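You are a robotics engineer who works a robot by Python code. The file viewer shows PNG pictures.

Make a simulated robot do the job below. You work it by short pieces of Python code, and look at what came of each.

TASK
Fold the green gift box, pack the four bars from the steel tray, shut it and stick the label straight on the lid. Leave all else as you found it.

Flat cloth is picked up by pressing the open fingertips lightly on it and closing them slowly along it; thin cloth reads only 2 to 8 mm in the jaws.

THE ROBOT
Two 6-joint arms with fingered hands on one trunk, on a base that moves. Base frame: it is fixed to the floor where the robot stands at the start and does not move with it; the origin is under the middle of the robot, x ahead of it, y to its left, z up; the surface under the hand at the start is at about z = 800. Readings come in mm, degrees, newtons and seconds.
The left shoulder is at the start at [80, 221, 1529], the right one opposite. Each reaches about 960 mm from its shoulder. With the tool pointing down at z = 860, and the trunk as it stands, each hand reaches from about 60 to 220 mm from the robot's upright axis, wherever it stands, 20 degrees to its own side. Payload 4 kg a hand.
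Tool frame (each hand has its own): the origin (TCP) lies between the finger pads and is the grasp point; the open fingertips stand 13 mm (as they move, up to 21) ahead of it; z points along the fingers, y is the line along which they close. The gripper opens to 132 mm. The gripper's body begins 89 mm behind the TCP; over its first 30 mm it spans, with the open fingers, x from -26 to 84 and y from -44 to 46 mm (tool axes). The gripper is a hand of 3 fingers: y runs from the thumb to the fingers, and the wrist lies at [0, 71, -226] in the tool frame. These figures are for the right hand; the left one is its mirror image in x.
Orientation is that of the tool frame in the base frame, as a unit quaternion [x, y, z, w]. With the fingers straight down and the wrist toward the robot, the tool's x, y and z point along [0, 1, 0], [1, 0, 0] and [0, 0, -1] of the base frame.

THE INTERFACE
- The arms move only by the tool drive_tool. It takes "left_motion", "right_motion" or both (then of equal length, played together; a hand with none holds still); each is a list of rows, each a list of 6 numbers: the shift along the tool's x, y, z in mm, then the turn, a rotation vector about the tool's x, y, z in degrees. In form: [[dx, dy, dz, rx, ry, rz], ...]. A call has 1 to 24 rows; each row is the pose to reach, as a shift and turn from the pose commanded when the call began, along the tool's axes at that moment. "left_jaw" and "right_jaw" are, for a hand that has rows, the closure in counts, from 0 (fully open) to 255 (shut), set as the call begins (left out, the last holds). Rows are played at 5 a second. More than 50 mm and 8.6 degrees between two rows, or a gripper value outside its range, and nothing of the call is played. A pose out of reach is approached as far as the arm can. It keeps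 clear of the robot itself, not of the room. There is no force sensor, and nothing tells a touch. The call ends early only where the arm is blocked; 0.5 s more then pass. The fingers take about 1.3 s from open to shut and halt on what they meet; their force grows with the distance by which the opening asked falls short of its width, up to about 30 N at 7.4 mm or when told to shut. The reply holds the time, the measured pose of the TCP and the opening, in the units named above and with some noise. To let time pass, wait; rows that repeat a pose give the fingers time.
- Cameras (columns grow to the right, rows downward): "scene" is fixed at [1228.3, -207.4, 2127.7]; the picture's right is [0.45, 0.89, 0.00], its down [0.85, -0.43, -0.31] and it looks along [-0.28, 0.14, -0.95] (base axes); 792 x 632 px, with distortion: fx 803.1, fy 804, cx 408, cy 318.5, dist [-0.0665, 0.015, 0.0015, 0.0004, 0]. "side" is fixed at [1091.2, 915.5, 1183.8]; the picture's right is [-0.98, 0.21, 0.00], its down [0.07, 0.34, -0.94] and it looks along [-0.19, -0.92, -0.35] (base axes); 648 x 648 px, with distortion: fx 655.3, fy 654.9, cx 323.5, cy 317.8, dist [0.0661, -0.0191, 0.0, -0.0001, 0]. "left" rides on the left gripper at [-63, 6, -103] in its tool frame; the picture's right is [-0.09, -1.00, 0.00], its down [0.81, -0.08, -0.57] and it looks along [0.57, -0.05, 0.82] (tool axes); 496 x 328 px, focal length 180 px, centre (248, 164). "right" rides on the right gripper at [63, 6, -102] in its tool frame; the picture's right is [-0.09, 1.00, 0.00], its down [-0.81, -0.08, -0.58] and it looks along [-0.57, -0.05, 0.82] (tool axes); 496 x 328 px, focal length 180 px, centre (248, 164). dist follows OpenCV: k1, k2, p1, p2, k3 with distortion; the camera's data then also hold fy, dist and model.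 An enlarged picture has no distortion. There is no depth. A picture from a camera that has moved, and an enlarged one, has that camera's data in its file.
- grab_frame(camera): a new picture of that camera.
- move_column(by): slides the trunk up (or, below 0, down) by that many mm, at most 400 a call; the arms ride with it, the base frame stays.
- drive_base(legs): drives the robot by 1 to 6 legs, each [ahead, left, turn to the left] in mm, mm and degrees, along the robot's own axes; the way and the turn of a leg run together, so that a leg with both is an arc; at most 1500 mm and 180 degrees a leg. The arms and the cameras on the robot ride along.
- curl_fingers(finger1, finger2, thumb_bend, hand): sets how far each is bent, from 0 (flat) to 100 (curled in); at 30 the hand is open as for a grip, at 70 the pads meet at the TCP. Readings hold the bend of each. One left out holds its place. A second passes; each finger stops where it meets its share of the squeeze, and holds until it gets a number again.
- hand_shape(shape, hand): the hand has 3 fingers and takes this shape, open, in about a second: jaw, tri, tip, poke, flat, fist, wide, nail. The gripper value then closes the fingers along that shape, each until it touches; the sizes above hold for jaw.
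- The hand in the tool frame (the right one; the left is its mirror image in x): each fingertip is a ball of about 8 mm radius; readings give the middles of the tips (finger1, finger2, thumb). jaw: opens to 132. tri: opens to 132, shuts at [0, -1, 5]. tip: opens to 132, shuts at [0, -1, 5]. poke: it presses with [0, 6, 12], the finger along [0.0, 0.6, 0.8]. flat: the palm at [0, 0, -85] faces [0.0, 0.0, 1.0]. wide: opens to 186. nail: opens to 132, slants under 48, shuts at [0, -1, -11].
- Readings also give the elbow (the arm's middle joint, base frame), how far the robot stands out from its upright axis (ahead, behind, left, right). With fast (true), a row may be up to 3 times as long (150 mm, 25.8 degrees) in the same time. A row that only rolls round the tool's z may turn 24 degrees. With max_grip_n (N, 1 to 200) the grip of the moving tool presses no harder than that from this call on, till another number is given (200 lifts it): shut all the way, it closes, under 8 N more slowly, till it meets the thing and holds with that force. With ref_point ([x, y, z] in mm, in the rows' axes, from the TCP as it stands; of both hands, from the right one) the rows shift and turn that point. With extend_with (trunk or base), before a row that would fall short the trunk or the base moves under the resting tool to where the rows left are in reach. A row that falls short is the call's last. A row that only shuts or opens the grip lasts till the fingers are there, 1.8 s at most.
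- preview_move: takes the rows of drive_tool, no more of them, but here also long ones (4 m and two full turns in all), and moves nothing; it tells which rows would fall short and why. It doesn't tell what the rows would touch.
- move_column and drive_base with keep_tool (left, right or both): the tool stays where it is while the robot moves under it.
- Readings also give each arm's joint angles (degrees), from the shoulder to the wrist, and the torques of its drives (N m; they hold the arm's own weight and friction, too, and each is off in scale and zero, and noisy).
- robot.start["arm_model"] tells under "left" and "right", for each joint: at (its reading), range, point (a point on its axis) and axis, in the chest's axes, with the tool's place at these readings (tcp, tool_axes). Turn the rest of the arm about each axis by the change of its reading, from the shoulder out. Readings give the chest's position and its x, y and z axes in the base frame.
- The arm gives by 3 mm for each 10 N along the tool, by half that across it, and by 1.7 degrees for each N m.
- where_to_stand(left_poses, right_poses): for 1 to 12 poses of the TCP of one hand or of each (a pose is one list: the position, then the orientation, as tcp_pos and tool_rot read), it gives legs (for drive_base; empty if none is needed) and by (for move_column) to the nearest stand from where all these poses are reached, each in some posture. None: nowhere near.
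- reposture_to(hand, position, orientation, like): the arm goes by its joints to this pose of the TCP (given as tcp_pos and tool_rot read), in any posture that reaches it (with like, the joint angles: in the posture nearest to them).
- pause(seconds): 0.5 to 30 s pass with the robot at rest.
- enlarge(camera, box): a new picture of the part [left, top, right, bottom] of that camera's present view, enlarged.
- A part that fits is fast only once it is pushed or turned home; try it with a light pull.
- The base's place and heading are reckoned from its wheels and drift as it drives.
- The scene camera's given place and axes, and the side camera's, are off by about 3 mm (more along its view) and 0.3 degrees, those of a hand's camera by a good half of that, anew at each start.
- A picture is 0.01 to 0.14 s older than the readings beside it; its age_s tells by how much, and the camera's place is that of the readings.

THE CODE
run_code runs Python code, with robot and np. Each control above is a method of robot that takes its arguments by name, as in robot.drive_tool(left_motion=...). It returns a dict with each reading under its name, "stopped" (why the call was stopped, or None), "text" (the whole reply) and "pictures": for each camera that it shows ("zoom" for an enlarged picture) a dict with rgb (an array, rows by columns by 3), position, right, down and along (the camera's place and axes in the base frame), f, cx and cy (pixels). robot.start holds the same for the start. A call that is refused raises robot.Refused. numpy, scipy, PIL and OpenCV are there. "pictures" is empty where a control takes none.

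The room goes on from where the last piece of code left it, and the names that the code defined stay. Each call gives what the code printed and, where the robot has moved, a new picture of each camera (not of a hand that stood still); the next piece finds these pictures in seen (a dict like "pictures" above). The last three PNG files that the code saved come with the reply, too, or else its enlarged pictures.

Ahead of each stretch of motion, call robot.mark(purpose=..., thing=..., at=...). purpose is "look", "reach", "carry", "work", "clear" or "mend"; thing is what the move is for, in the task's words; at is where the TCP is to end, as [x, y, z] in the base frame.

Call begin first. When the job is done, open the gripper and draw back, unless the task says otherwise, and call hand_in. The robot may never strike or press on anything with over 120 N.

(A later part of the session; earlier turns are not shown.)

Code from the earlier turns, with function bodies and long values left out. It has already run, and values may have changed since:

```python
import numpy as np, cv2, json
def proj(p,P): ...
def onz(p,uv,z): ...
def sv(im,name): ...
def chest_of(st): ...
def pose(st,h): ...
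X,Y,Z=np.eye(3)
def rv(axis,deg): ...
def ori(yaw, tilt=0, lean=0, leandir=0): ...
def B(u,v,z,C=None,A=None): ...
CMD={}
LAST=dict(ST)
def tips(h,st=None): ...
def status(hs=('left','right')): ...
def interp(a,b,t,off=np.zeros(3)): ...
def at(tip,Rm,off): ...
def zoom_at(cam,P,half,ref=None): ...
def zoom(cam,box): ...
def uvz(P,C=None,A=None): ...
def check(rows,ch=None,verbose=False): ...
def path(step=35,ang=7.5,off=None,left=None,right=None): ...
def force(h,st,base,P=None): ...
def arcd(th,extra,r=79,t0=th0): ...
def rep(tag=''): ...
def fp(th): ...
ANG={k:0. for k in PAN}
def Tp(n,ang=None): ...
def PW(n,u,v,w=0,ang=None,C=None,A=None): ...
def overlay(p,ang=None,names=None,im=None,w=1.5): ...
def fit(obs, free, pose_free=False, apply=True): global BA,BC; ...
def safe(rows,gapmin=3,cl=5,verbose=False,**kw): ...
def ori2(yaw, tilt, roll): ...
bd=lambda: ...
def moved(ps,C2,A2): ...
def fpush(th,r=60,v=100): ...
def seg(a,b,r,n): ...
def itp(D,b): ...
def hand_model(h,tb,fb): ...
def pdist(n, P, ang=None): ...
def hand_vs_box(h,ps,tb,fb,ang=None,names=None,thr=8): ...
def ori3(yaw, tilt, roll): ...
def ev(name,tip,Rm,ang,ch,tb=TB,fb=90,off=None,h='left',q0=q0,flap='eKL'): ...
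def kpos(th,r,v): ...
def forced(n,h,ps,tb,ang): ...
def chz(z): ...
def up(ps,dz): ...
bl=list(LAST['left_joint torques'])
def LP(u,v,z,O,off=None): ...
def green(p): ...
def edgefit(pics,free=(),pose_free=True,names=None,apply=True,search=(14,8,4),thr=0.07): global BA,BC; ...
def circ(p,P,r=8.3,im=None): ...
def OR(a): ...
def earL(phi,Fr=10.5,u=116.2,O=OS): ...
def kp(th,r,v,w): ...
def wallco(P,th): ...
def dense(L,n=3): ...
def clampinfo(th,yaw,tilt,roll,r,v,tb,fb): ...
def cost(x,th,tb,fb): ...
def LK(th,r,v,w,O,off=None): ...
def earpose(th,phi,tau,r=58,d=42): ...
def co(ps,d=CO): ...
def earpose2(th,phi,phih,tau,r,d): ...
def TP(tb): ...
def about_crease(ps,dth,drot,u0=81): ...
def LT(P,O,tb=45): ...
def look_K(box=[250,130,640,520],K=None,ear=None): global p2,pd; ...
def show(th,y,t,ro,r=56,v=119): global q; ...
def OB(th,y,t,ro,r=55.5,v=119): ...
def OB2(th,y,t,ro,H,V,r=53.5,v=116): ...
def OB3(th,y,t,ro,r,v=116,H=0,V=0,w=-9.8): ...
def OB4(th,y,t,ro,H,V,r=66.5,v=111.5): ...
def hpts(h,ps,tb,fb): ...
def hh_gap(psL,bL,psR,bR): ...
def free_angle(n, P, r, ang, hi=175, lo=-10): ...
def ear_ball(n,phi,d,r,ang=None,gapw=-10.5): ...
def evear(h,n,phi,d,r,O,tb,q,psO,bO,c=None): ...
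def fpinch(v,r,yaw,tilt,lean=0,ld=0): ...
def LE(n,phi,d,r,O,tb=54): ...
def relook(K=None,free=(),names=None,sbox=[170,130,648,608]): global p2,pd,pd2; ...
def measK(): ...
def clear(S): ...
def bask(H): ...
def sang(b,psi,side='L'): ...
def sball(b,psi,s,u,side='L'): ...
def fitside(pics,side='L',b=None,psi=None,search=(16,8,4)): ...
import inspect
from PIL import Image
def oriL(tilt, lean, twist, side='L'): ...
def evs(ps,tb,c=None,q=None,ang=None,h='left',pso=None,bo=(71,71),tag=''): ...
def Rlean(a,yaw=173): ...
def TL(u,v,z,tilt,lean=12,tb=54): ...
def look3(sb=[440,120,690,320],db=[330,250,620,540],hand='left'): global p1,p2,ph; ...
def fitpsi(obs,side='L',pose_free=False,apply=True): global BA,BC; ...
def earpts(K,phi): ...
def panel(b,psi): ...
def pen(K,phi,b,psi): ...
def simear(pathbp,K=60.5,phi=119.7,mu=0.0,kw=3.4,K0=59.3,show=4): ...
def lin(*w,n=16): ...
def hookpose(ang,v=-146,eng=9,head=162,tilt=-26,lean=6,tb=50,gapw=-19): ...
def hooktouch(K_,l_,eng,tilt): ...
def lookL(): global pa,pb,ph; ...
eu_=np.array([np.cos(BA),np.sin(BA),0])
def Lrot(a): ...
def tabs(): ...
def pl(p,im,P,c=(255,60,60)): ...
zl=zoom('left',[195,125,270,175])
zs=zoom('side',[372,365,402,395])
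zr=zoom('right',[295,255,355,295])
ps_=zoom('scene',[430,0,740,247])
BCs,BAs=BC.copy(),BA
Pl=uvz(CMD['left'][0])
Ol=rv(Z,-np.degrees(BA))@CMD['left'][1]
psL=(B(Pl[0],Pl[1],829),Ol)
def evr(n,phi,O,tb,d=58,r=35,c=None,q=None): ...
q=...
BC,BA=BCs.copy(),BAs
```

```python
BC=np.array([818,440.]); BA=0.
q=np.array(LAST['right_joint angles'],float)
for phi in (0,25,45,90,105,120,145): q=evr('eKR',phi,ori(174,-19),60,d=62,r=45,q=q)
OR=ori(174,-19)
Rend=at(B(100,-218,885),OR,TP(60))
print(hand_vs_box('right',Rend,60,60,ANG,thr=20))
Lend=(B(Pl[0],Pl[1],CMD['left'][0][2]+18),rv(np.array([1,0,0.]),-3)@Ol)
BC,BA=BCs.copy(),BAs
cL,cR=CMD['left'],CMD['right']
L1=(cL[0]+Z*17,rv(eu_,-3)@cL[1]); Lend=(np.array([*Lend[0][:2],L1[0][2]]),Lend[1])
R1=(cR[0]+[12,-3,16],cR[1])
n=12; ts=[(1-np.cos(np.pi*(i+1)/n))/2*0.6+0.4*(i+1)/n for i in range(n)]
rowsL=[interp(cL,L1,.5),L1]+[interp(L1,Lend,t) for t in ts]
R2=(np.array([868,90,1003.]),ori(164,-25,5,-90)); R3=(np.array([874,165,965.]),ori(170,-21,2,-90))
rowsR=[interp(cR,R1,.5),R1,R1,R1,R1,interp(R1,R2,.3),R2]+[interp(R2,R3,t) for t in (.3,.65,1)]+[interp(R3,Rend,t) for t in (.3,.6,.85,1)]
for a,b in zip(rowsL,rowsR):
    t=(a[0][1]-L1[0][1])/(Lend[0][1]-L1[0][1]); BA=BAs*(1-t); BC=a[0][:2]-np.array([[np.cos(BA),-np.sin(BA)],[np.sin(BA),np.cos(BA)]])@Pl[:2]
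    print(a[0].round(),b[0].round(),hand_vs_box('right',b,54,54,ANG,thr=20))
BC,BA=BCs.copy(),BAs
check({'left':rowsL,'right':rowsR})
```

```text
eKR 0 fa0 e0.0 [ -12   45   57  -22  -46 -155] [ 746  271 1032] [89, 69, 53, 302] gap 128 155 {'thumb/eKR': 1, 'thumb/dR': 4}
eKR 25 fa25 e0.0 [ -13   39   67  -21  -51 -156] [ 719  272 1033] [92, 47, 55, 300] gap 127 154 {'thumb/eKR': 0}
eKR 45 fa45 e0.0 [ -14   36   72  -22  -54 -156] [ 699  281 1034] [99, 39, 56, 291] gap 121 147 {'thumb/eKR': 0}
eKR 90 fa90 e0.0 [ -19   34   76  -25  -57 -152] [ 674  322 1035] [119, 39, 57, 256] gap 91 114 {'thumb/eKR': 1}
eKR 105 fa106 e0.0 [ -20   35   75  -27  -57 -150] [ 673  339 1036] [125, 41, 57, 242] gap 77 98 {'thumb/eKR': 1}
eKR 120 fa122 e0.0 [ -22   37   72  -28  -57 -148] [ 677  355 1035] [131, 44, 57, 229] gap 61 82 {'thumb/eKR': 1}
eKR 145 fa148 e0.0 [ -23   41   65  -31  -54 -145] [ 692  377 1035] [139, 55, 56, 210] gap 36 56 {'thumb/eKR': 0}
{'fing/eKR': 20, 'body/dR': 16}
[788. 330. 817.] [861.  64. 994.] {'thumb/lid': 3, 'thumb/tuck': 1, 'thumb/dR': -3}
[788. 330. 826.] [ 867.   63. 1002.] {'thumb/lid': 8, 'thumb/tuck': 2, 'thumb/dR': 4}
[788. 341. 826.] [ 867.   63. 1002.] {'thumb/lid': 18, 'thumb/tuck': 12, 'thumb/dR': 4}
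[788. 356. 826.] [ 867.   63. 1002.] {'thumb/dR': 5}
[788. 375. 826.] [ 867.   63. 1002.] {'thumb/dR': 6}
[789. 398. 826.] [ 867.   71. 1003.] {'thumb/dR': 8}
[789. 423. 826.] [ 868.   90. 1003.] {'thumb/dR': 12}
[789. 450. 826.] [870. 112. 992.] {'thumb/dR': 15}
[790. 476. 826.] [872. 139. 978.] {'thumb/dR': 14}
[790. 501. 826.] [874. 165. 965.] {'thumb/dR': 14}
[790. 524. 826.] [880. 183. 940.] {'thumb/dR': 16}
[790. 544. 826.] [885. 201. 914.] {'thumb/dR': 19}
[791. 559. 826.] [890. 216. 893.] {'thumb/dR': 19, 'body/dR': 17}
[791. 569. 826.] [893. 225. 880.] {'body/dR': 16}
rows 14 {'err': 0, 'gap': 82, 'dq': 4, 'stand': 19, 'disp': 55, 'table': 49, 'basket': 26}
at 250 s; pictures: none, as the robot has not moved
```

```python
for i in range(7): rowsR[i]=(rowsR[i][0]+[0,-4 if i else -2,0],rowsR[i][1])
robot.mark(purpose='carry',thing='gift box, slid to the left to free its right side',at=Lend[0].tolist())
safe({'left':rowsL,'right':rowsR},right_jaw=190); status()
BC=np.array([818,440.]); BA=0.
pa=zoom('scene',[420,100,760,371]); pb=zoom('side',[200,230,648,648])
edgefit([pa,pb],names=['iR','oR'],search=(20,10,6,4))
sv(overlay(pa),'a.png'); sv(overlay(pb),'b.png')
```

```text
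rows 14 {'err': 0, 'gap': 83, 'dq': 4, 'stand': 16, 'disp': 56, 'table': 49, 'basket': 26}
l tcp [787.2 568.6 828.3] off [-3.5 -0.5  2.5] [-0.2  0.   0.1] w 17.2 q [  -4   40   70  -31 -100  -88] {'stand': 424, 'disp': 255, 'table': 60, 'basket': 27}
   tips [[776.2, 556.5, 824.9], [800.0, 555.3, 828.9], [786.9, 576.6, 828.5]] bend [69.0, 68.0, 66.0] tq [0.19, 12.23, -4.67, 4.34, -0.79, 0.35, -0.29]
r tcp [893.6 224.4 877.5] off [ 0.8 -0.2 -2.8] [-0.1  0.3  0.4] w 33.0 q [  -9   45   64  -17  -52 -162] {'stand': 73, 'disp': 68, 'table': 89, 'basket': 347}
   tips [[871.7, 214.6, 865.5], [874.1, 237.9, 864.5], [919.7, 222.4, 882.5]] bend [60.0, 60.0, 60.0] tq [-0.06, 31.43, 1.75, 4.82, -0.35, 1.21, 0.09]
chest [54.5, 357.0, 1239.3] t 253.5 gap 169
{} [-2.3 -2.3  0.4] med 0.37 {'iR': 55, 'oR': 20}
box [815.7 437.7] 0.37629332459289316
at 254 s; pictures: scene, right, left, side, a.png, b.png
```

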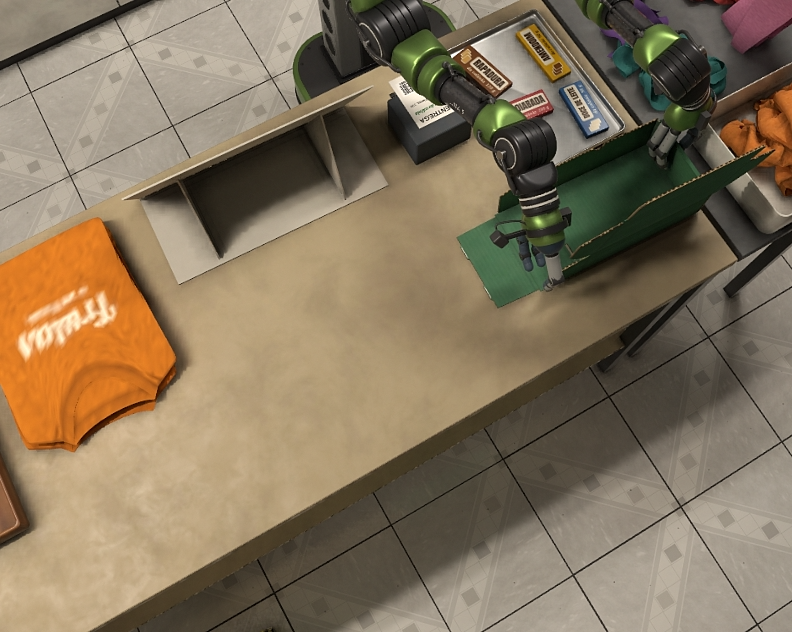

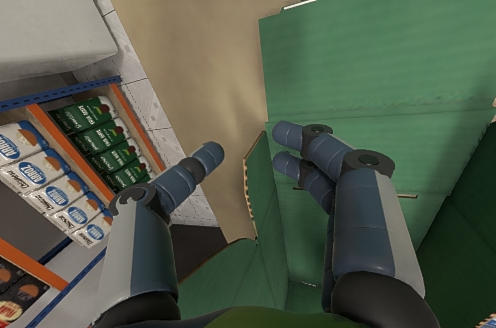

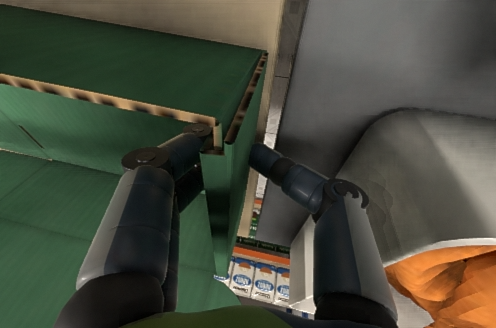

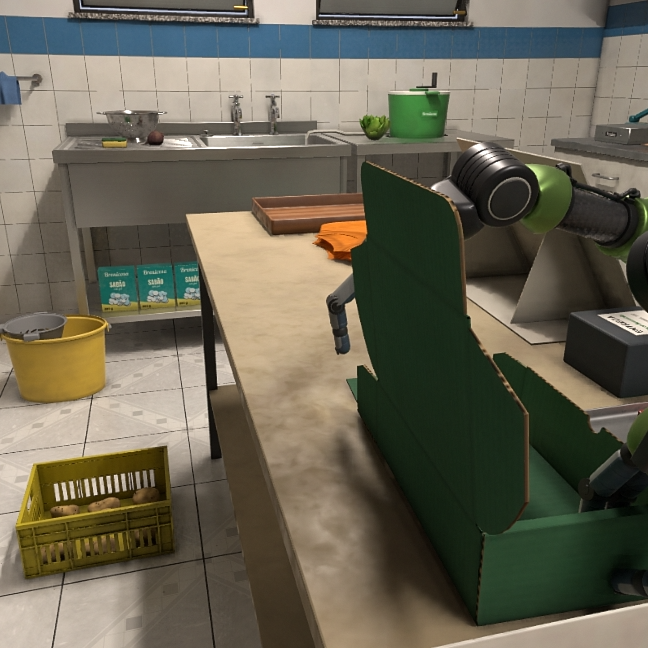

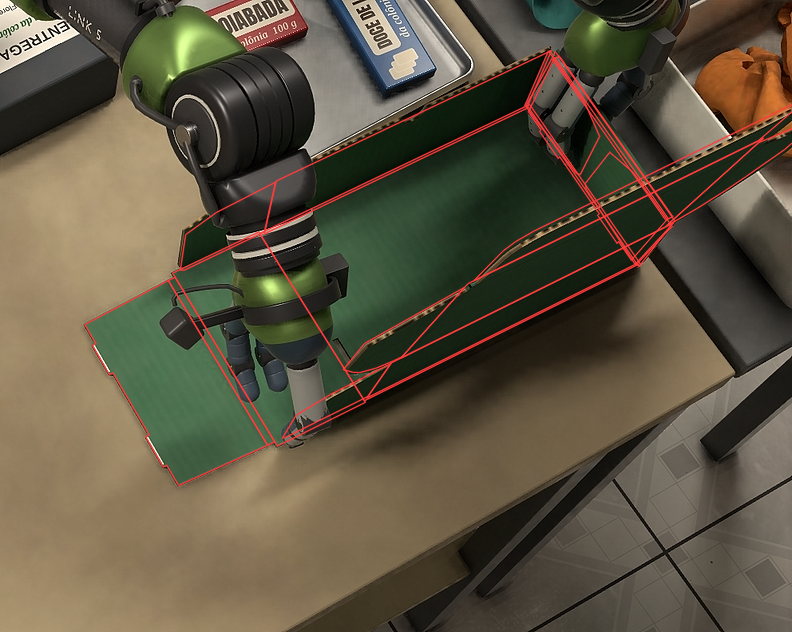

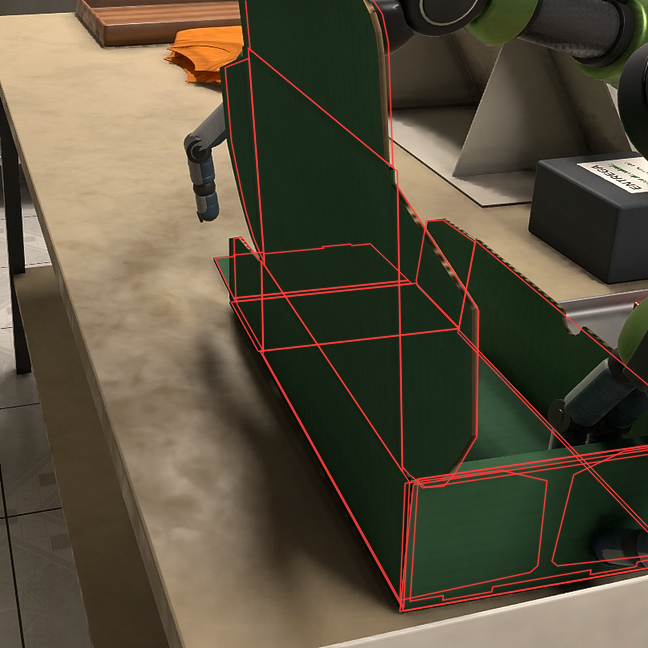

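```python
ANG.update(K=87,lid=-4)
def Rear(n,phi,O,tb,d,r,gapw=-10.5,dz=0): return up(at(ear_ball(n,phi,d,r,gapw=gapw),O,TP(tb)),dz)
cL,cR=CMD['left'],CMD['right']
Lp=(cL[0]-Z*19,rv(np.array([1,0,0.]),2)@cL[1])
A1=at(B(100,-210,858),OR,TP(60)); A2=Rear('eKR',0,OR,60,64,45,gapw=-15,dz=3)
rows={'left':[interp(cL,Lp,t) for t in (.3,.65,1)],'right':[interp(cR,A1,.5),A1,A2]}
print([hand_vs_box('right',p,60,60,ANG,thr=8) for p in rows['right']])
robot.mark(purpose='reach',thing='right back ear of the gift box',at=A2[0].tolist())
safe(rows); status(); print(uvz(tips('right')))
pa=zoom_at('scene',B(60,-150,850),70); sv(circ(pa,tips('right'),im=overlay(pa,names=['eKR','K','oR','dR'])),'a.png')
```

```text
[{}, {}, {'thumb/eKR': 5, 'thumb/dR': 4, 'body/dR': 6}]
rows 3 {'err': 0, 'gap': 134, 'dq': 3, 'stand': 74, 'disp': 65, 'table': 38, 'basket': 13}
l tcp [788.  568.8 826.1] off [-2.7 -0.3 19.3] [-0.2 -0.9 -0.2] w 17.9 q [ -5  40  69 -33 -98 -87] {'stand': 416, 'disp': 250, 'table': 56, 'basket': 25}
   tips [[776.9, 554.6, 822.4], [800.8, 555.2, 826.8], [787.6, 574.0, 827.4]] bend [68.0, 67.0, 67.0] tq [-0.21, -1.25, -3.88, -3.1, 0.75, -0.01, -0.4]
r tcp [887.8 253.5 842.1] off [-2.3  1.  -1.3] [0.1 0.1 0.4] w 33.0 q [ -12   45   57  -21  -46 -156] {'stand': 84, 'disp': 69, 'table': 55, 'basket': 309}
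   tips [[865.9, 243.7, 830.0], [868.3, 267.1, 829.1], [913.9, 251.5, 847.2]] bend [60.0, 60.0, 60.0] tq [0.71, 32.37, 1.6, 4.74, -0.32, 1.13, 0.04]
chest [51.2, 354.2, 1239.1] t 255.4 gap 137
[[  49.  -194.3  830. ]
 [  51.5 -171.   829.1]
 [  96.9 -186.9  847.2]]
at 255 s; pictures: scene, right, side, a.png
```

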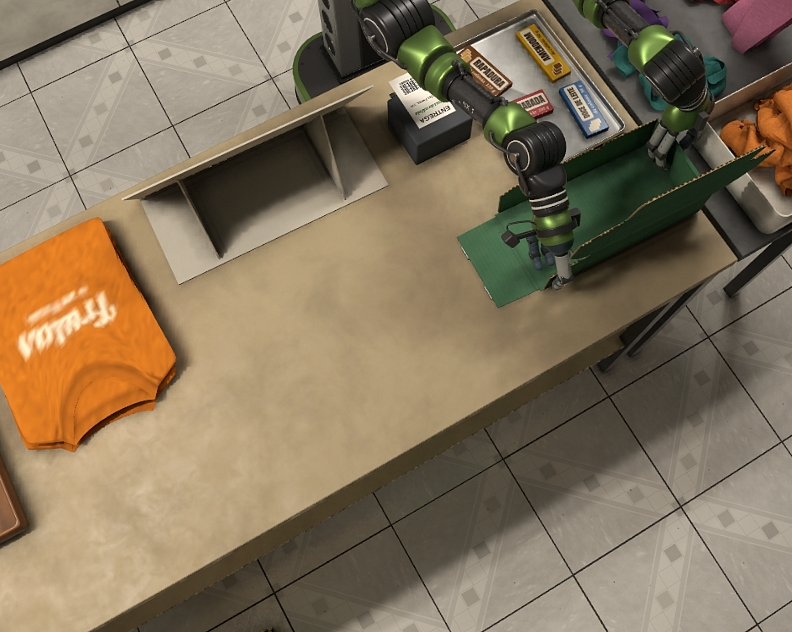

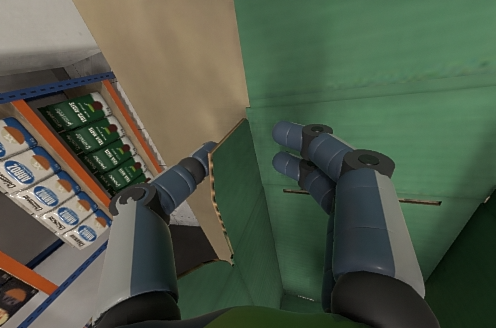

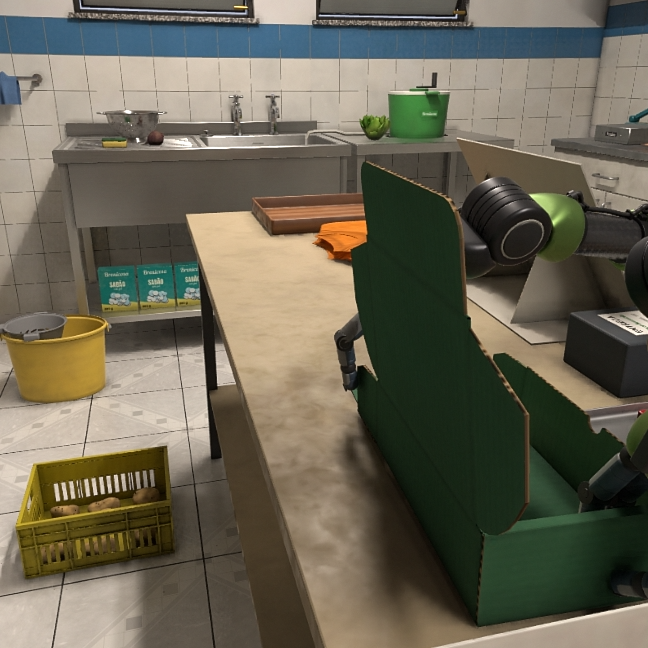

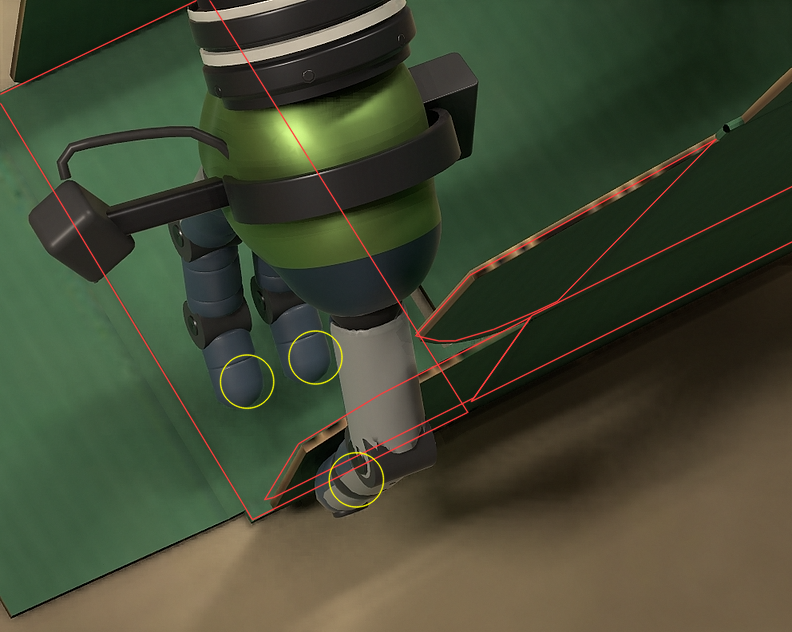

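```python
COR=np.array([1.5,1,2.])
phis=[8,22,38,54,70,86,102,116,128,139,147]
rows={'right':[co(Rear('eKR',p,OR,60,63-5*min(1,p/90),45),COR) for p in phis]}
robot.mark(purpose='work',thing='right back ear of the gift box',at=rows['right'][-1][0].tolist())
safe(rows); status(); print(uvz(tips('right')))
ANG['eKR']=148
pa=zoom('scene',[420,100,760,371]); pb=zoom('side',[200,230,648,648])
edgefit([pa],names=['iR','oR'],search=(20,10,6,4))
sv(overlay(pa),'a.png')
ph=robot.grab_frame(camera='right')['pictures']['right']; sv(cv2.resize(overlay(ph,names=['eKR','base']),(992,656)),'b.png')
```

```text
rows 11 {'err': 0, 'gap': 37, 'dq': 5, 'stand': 87, 'disp': 36, 'table': 56, 'basket': 213}
l tcp [788.1 568.8 826. ] off [-2.6 -0.3 19.2] [-0.2 -0.9 -0.2] w 17.9 q [ -5  40  69 -33 -98 -87] {'stand': 417, 'disp': 251, 'table': 56, 'basket': 25}
   tips [[777.0, 554.6, 822.3], [800.9, 555.2, 826.7], [787.7, 574.0, 827.3]] bend [68.0, 67.0, 67.0] tq [0.28, -0.22, -4.06, -3.06, 0.7, -0.25, -0.42]
r tcp [833.  361.2 844.4] off [-2.6  1.2 -0.9] [-0.   0.3  0.2] w 33.0 q [ -23   41   65  -31  -54 -145] {'stand': 136, 'disp': 54, 'table': 57, 'basket': 212}
   tips [[811.1, 351.4, 832.4], [813.5, 374.8, 831.4], [859.1, 359.1, 849.5]] bend [60.0, 60.0, 60.0] tq [0.24, 31.61, 1.63, 4.67, -0.44, 1.29, 0.04]
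chest [51.0, 354.5, 1239.1] t 258.1 gap 38
[[ -5.2 -86.2 832.4]
 [ -2.6 -62.9 831.4]
 [ 42.8 -78.9 849.5]]
{} [ 0.7  0.6 -0.2] med 0.35 {'iR': 40, 'oR': 20}
box [816.4 438.2] 0.19884437108564665
at 258 s; pictures: scene, right, side, a.png, b.png
```

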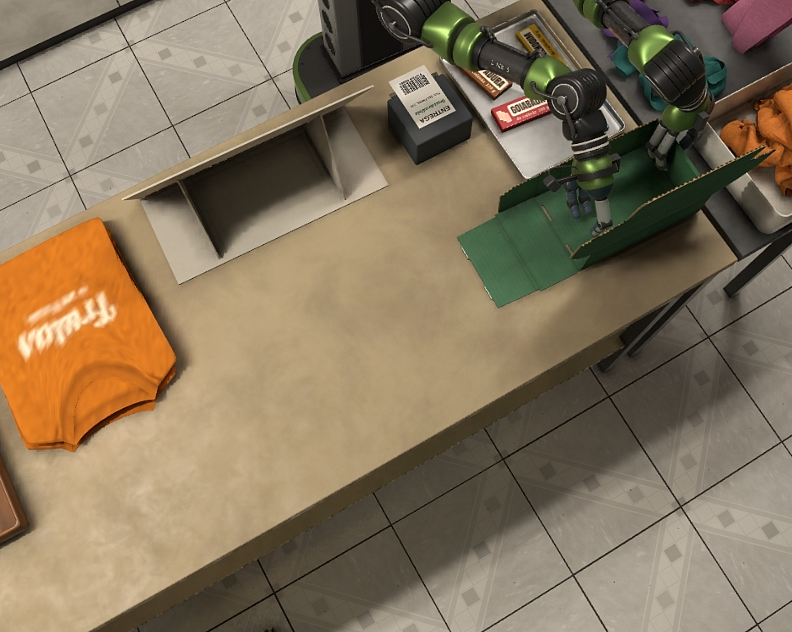

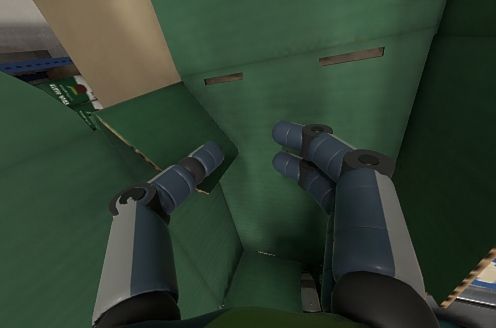

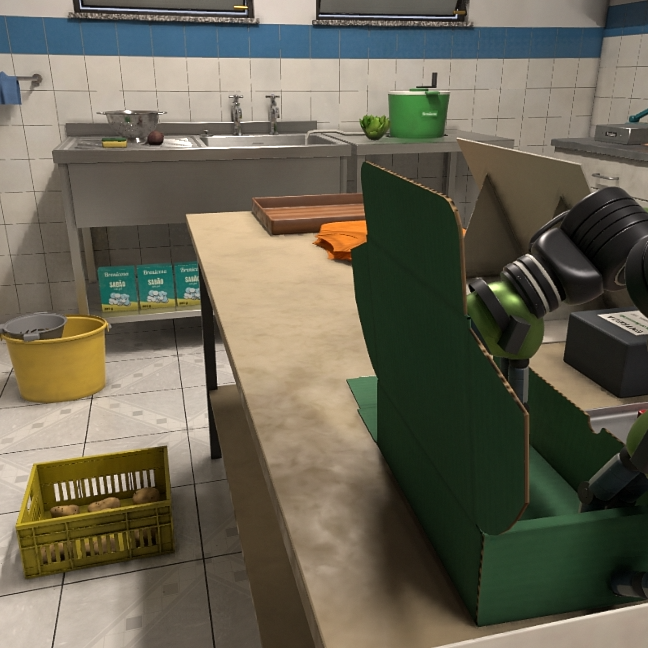

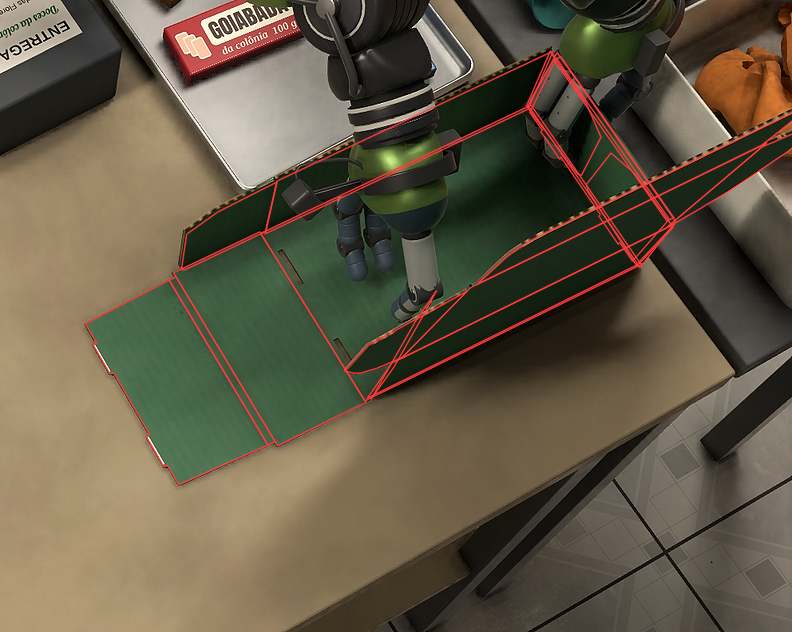

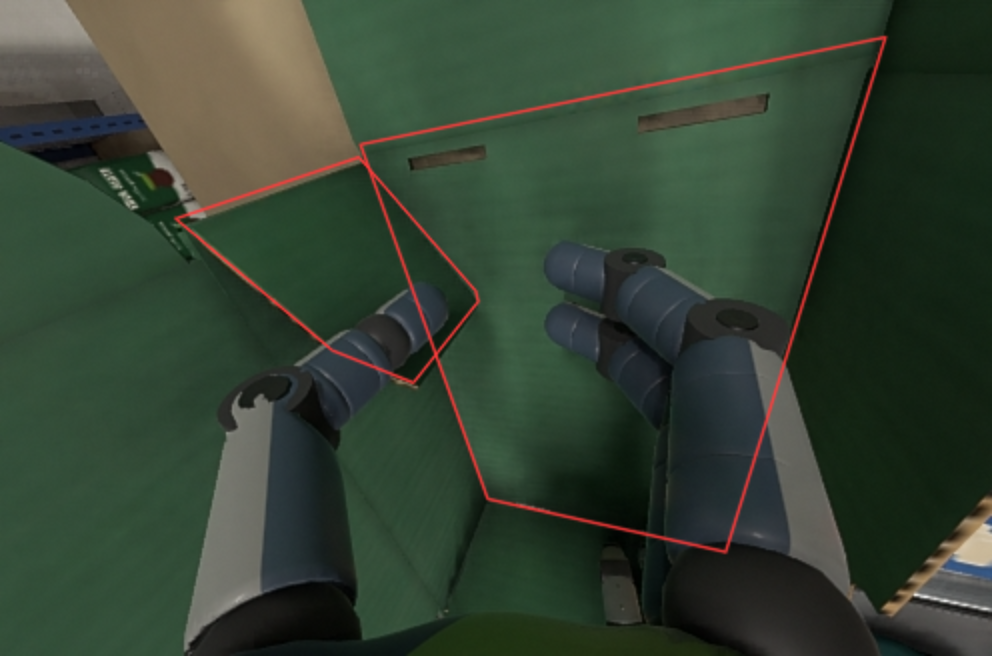

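```python
z=zoom('right',[235,228,310,278]); sv(np.asarray(Image.fromarray(z['rgb']).resize((992,656),Image.LANCZOS)),'a.png'); print(uvz(z['position']),z['f'])
z2=zoom('right',[190,45,400,100]); sv(np.asarray(Image.fromarray(z2['rgb']).resize((992,656),Image.LANCZOS)),'b.png')
zs=zoom_at('scene',B(-43,-122,802),22); sv(zs['rgb'],'c.png'); print(zs['f'])
print([proj(zs,B(u,v,802.5))[0].round(1).tolist() for u in (-60,-26.5) for v in (-119.3,-124)])
```

```text
[ -28.1 -134.9  939.5] 1184.4
12085.5
[[353.0, 201.8], [319.4, 217.8], [492.6, 425.5], [459.0, 441.7]]
at 258 s; pictures: a.png, b.png, c.png
```

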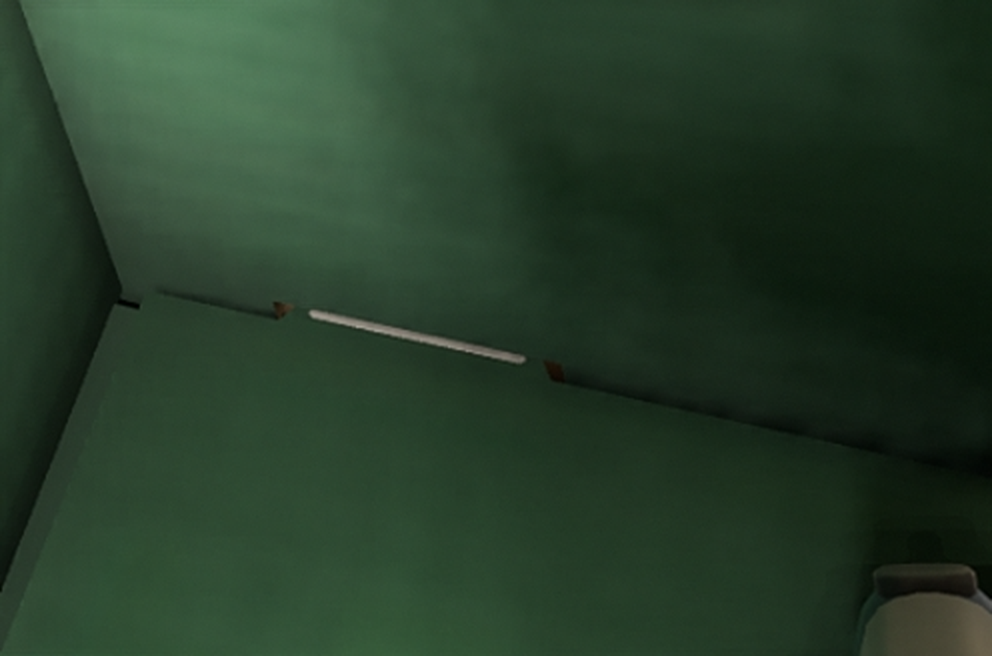

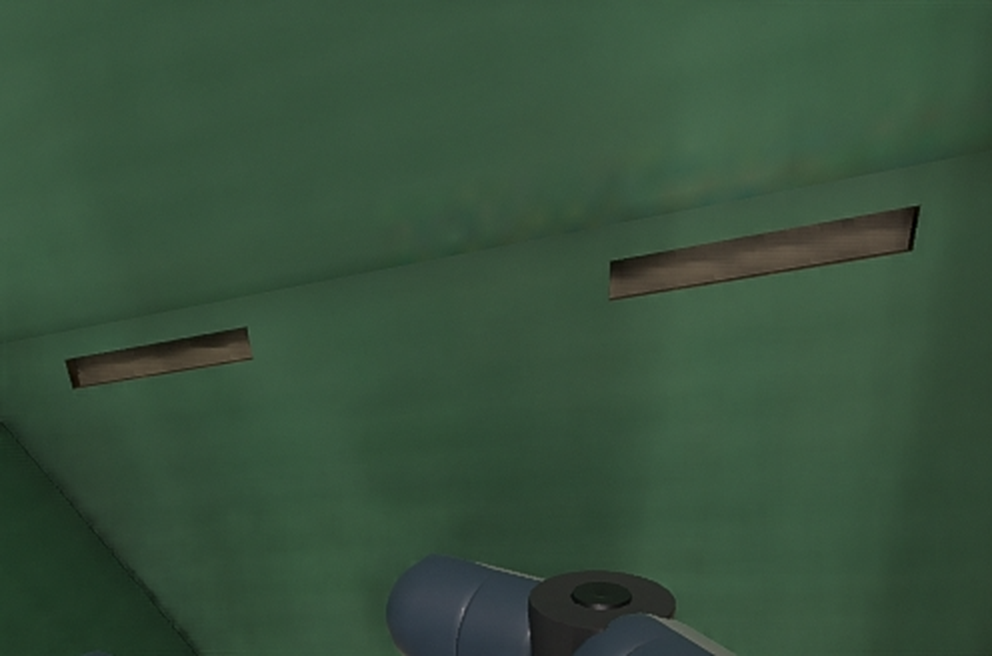

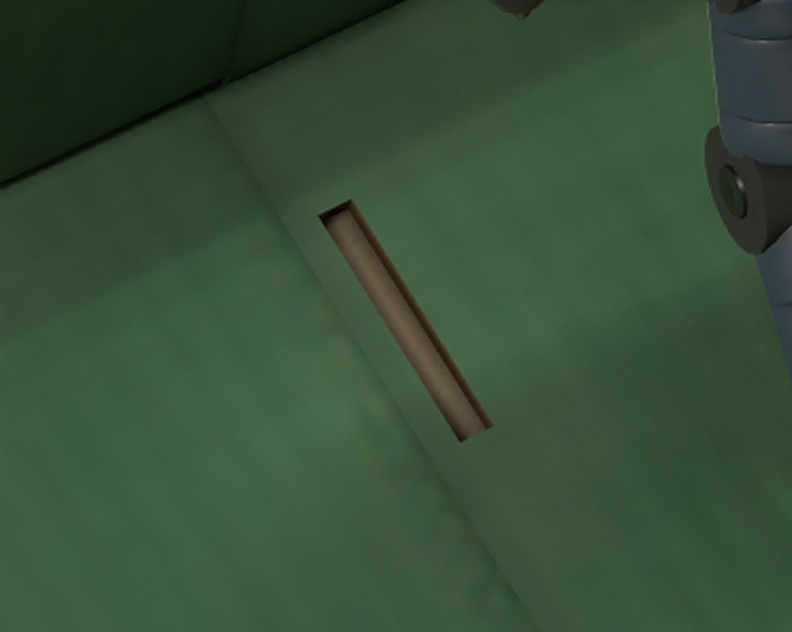

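```python
cL=CMD['left']; X=np.array([1,0,0.])
rows={'left':[(cL[0]-Z*b,rv(X,a)@cL[1]) for a,b in ((1,6),(2,12),(3,17),(4,20),(4,20))]}
robot.mark(purpose='work',thing='left inner wall of the gift box, pressed down into its slots',at=(rows['left'][-1][0]+Z*36).tolist())
r=safe(rows,cl=-20); status(); print(force('left',LAST,bl)[0])
def tabview(P=None,name='a.png',cam='right',half=36):
    ph=robot.grab_frame(camera=cam)['pictures'][cam]; z=zoom_at(cam,B(50,120,803) if P is None else P,half,ref=ph); sv(np.asarray(Image.fromarray(z['rgb']).resize((992,656),Image.LANCZOS)),name); return z
z=tabview(); print(uvz(z['position']),z['f'])
zl=zoom('left',[195,125,270,175]); sv(np.asarray(Image.fromarray(zl['rgb']).resize((992,656),Image.LANCZOS)),'b.png')
```

```text
rows 5 {'err': 0, 'gap': 27, 'dq': 5, 'stand': 409, 'disp': 245, 'table': 16, 'basket': 9}
l tcp [789.5 569.9 816.6] off [-1.2  0.8 29.8] [-0.9 -1.3  0.2] w 20.0 q [ -6  40  66 -37 -96 -85] {'stand': 405, 'disp': 246, 'table': 44, 'basket': 20}
   tips [[779.1, 556.2, 812.9], [802.5, 556.4, 816.6], [788.6, 575.5, 818.2]] bend [68.0, 67.0, 67.0] tq [-2.03, -9.91, -3.59, -7.25, 2.83, -0.57, -0.63]
r tcp [831.2 360.1 845.9] off [-4.4  0.1  0.6] [-0.  -0.1  0.3] w 33.7 q [ -23   41   65  -30  -54 -145] {'stand': 138, 'disp': 56, 'table': 58, 'basket': 213}
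   tips [[809.4, 350.3, 833.8], [811.8, 373.7, 832.8], [857.2, 358.0, 851.1]] bend [60.0, 60.0, 60.0] tq [0.33, 30.36, 1.53, 4.8, -0.46, 1.07, 0.1]
chest [46.6, 354.0, 1238.9] t 259.3 gap 26
[  3.    1.  -35.3]
[ -29.8 -135.9  940.4] 1243.7
at 259 s; pictures: scene, left, side, a.png, b.png
```

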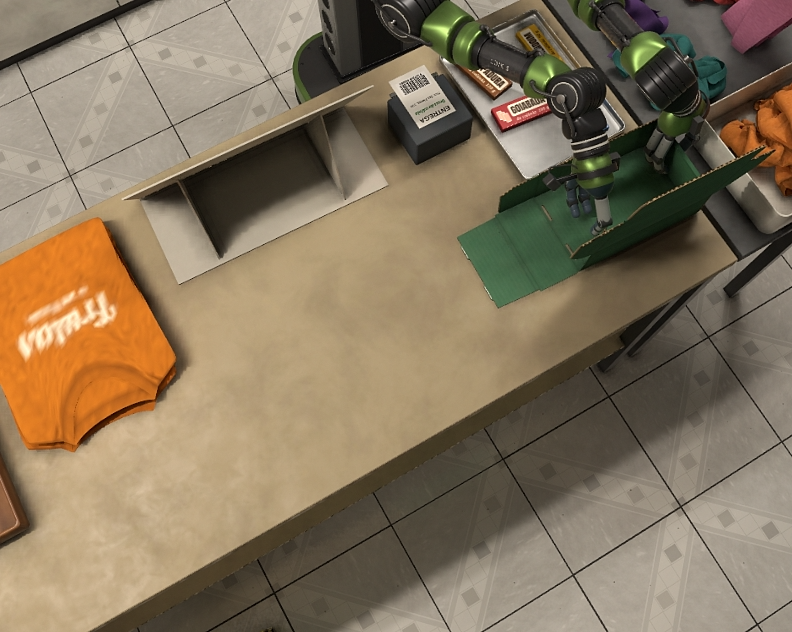

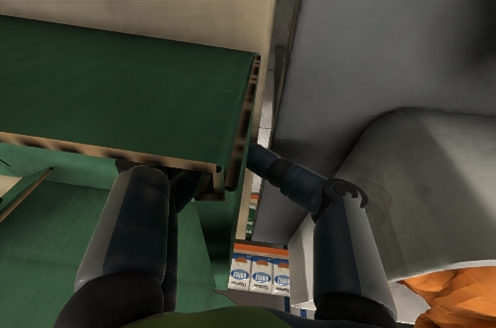

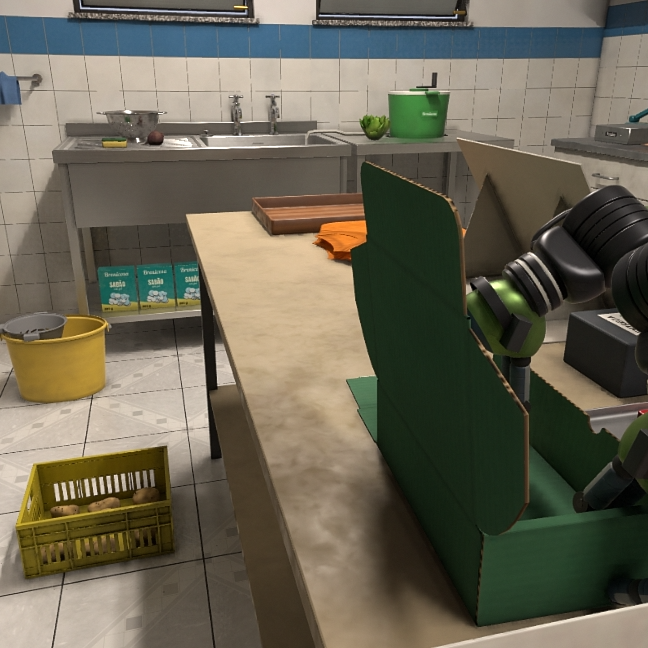

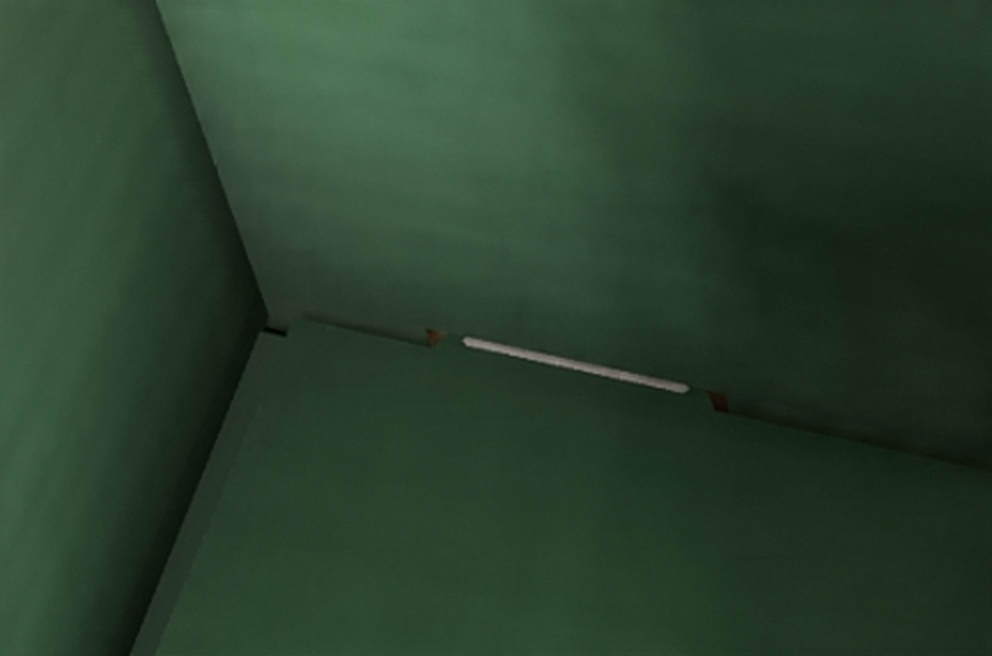

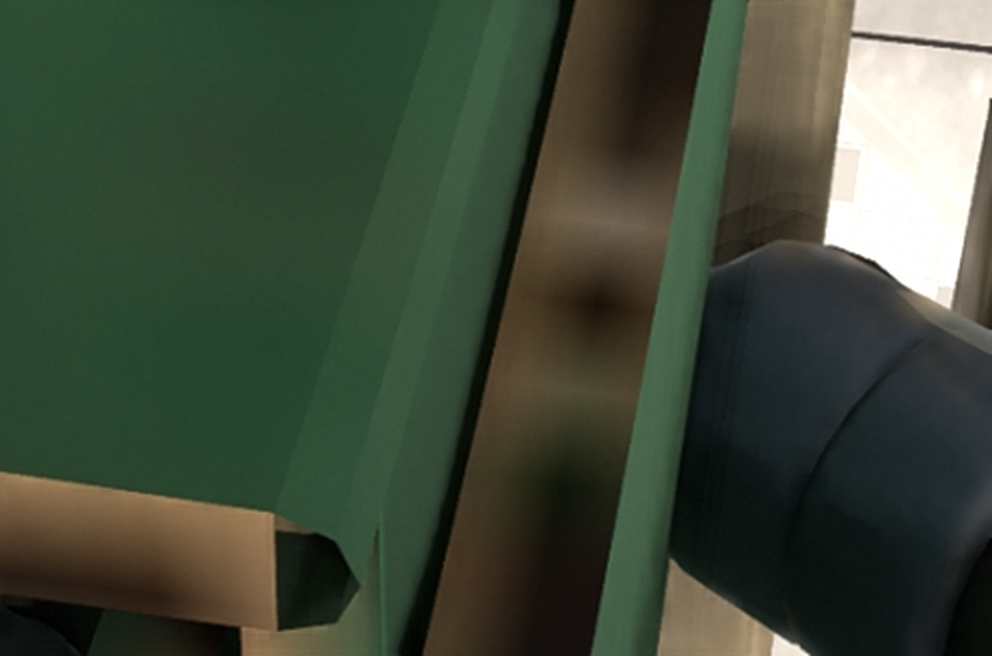

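```python
cL=CMD['left']
rows={'left':[(cL[0]+Z*b,cL[1]) for b in (6,12)]}
r=safe(rows,cl=-20); status(('left',))
z=tabview(half=24); 
P0=B(59,119.3,802.5)
print((2*proj(z,[P0,B(59,120.3,802.5),B(59,119.3,803.5),B(58,119.3,802.5),B(26.5,119.3,802.5)])).round(1))
z2=zoom_at('scene',B(20,121,803),30); sv(z2['rgb'],'b.png'); print(z2['f'],uvz(z2['position']))
print(proj(z2,[B(26.5,119.3,802.5),B(26.5,120.3,802.5),B(26.5,119.3,803.5)]).round(1))
```

```text
rows 2 {'err': 0, 'gap': 27, 'dq': 5, 'stand': 407, 'disp': 246, 'table': 22, 'basket': 12}
l tcp [789.4 569.8 817.1] off [-1.3  0.7 18.3] [-0.5 -0.9  0.1] w 19.7 q [ -6  40  67 -37 -97 -86] {'stand': 405, 'disp': 246, 'table': 47, 'basket': 23}
   tips [[778.5, 554.9, 812.1], [802.3, 556.3, 816.9], [789.2, 576.1, 819.8]] bend [68.0, 67.0, 67.0] tq [-1.42, -1.16, -3.83, -2.85, 1.62, -0.1, -0.37]
chest [49.1, 355.7, 1240.0] t 260.1 gap 
[[392.5 306.9]
 [394.7 314.7]
 [388.5 319.6]
 [405.4 309.7]
 [832.3 402.9]]
10292.6 [ 412.2 -638.8 2131.4]
[[408.7 376.9]
 [414.5 374. ]
 [410.9 373.6]]
at 260 s; pictures: scene, side, a.png, b.png
```

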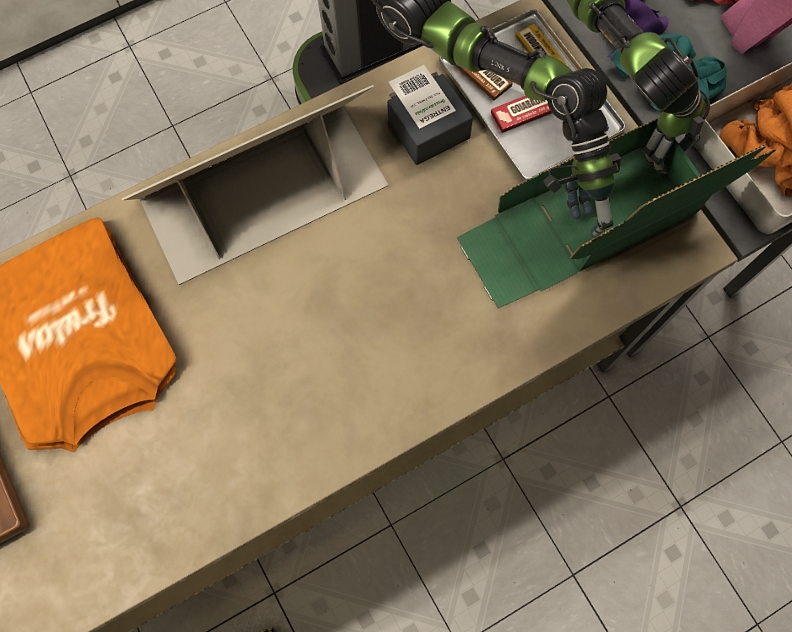

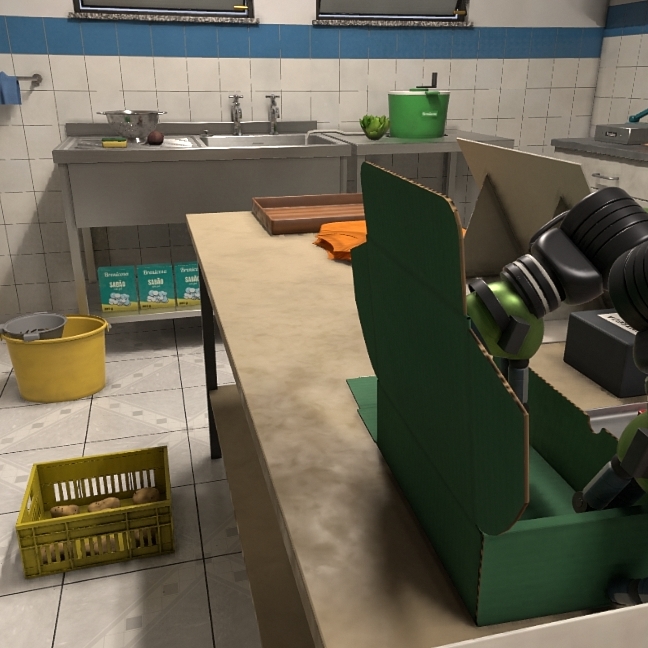

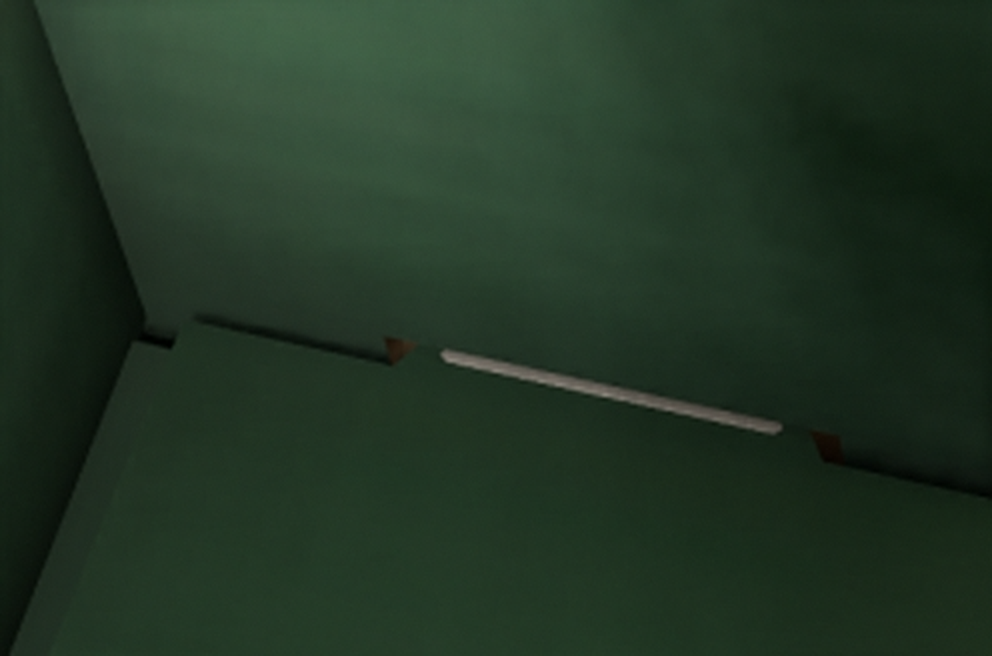

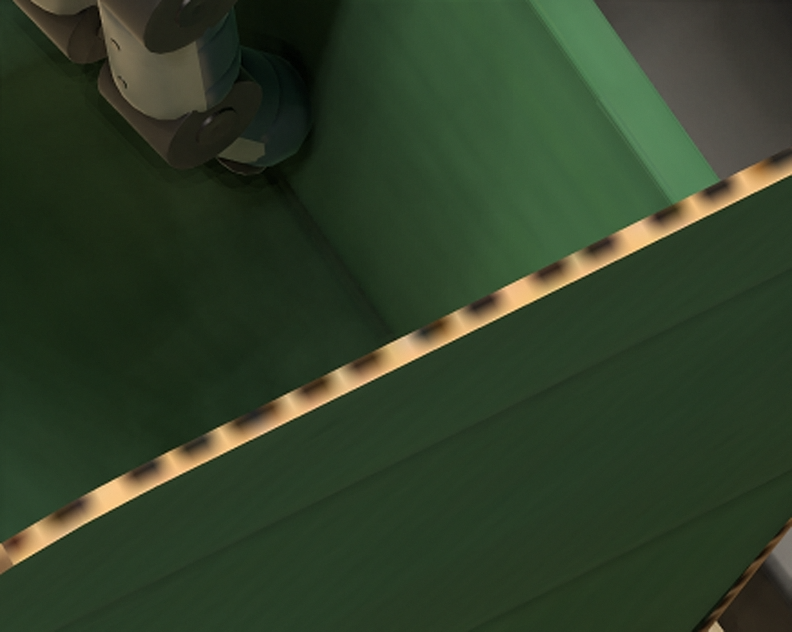

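```python
ANG.update(F=85,eKR=78)
OF=ori(64,50); TBF=52
W=[co(Rear('eKR',p,OR,60,58,r_),COR) for p,r_ in ((125,46),(100,50),(78,57))]
W+=[at(B(18,-160,900),ori(166,-12),TP(60)),at(B(-20,-178,925),ori(135,8),TP(56)),at(B(-75,-186,915),ori(95,33),TP(52)),at(B(-108,-186,880),ori(70,47),TP(52)),Rear('eFR',0,OF,TBF,60,36,gapw=-18)]
rows=path(36,8.4,{'right':TP(56)},right=W)
psL=pose(LAST,'left')
for ps in rows['right']: print(ps[0].round(),hand_vs_box('right',ps,54,54,ANG,thr=9))
check(rows)
q=np.array([0,30,0,90,0,-100,-60.])
for phi in (0,45,90,120,135,148): q=evr('eFR',phi,ori(64+14*phi/148,50),TBF,d=58,r=36,q=q)
```

```text
[823. 342. 847.] {}
[818. 317. 851.] {'thumb/eKR': 0}
[823. 295. 858.] {'thumb/eKR': 3}
[816. 290. 878.] {}
[810. 285. 898.] {}
[802. 285. 905.] {}
[795. 284. 912.] {}
[788. 284. 919.] {}
[781. 283. 926.] {}
[775. 282. 933.] {}
[769. 284. 935.] {}
[762. 284. 936.] {}
[757. 285. 937.] {}
[751. 284. 938.] {}
[745. 284. 939.] {}
[739. 282. 940.] {}
[734. 281. 933.] {}
[729. 279. 926.] {}
[723. 277. 919.] {}
[717. 274. 911.] {}
[721. 274. 890.] {'thumb/eFR': 8}
[725. 273. 868.] {'thumb/eFR': 7, 'fing/F': 8, 'fing/eFR': 5}
rows 22 {'err': 30.3, 'gap': 45, 'dq': 7, 'stand': 33, 'disp': 31, 'table': 53, 'basket': 229}
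eFR 0 fa0 e0.0 [  -2   32   87   10 -113  -57] [ 675  161 1068] [37, 31, 57, 321] gap 189 193 {'thumb/eFR': 0}
eFR 45 fa45 e0.0 [  -3   40   73   10 -108  -62] [ 726  167 1072] [33, 47, 93, 318] gap 180 185 {'thumb/eFR': 1}
eFR 90 fa90 e0.0 [  -6   46   62    9 -104  -64] [ 758  203 1074] [52, 77, 98, 288] gap 150 157 {'thumb/eFR': 0}
eFR 120 fa120 e0.0 [  -8   47   59    9 -103  -64] [ 760  231 1074] [68, 84, 98, 259] gap 123 132 {'thumb/eFR': 0}
eFR 135 fa135 e0.0 [ -10   47   60    9 -103  -64] [ 756  245 1074] [76, 81, 98, 244] gap 111 119 {'thumb/eFR': 1}
eFR 148 fa148 e0.0 [ -11   46   62   10 -104  -65] [ 749  254 1073] [82, 76, 97, 231] gap 101 109 {'thumb/eFR': 0}
at 260 s; pictures: none, as the robot has not moved
```

```python
W=[co(Rear('eKR',p,OR,60,58,r_),COR) for p,r_ in ((125,46),(100,50),(78,57))]
W+=[at(B(10,-160,903),ori(168,-17),TP(58)),at(B(-60,-178,925),ori(135,0),TP(54)),at(B(-108,-186,915),ori(95,28),TP(52)),at(B(-112,-186,878),ori(70,46),TP(52)),Rear('eFR',0,OF,TBF,60,37,gapw=-19)]
rows=path(36,8.4,{'right':TP(55)},right=W)
for ps in rows['right']: print(ps[0].round(),hand_vs_box('right',ps,53,53,ANG,thr=9))
check(rows)
```

```text
[823. 342. 847.] {}
[818. 317. 851.] {'thumb/eKR': -1}
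[823. 295. 858.] {'thumb/eKR': 3}
[811. 290. 878.] {}
[799. 284. 898.] {}
[784. 285. 904.] {}
[771. 285. 911.] {}
[757. 286. 917.] {}
[744. 286. 923.] {}
[732. 285. 929.] {}
[727. 287. 930.] {}
[723. 287. 932.] {}
[718. 287. 933.] {}
[714. 287. 935.] {}
[710. 286. 936.] {}
[706. 284. 937.] {}
[708. 282. 930.] {}
[710. 280. 923.] {}
[712. 278. 916.] {}
[713. 275. 909.] {}
[718. 274. 889.] {}
[723. 273. 869.] {'thumb/eFR': 8, 'fing/F': 9, 'fing/eFR': 7}
rows 22 {'err': 47.1, 'gap': 45, 'dq': 7, 'stand': 35, 'disp': 31, 'table': 52, 'basket': 229}
at 260 s; pictures: none, as the robot has not moved
```

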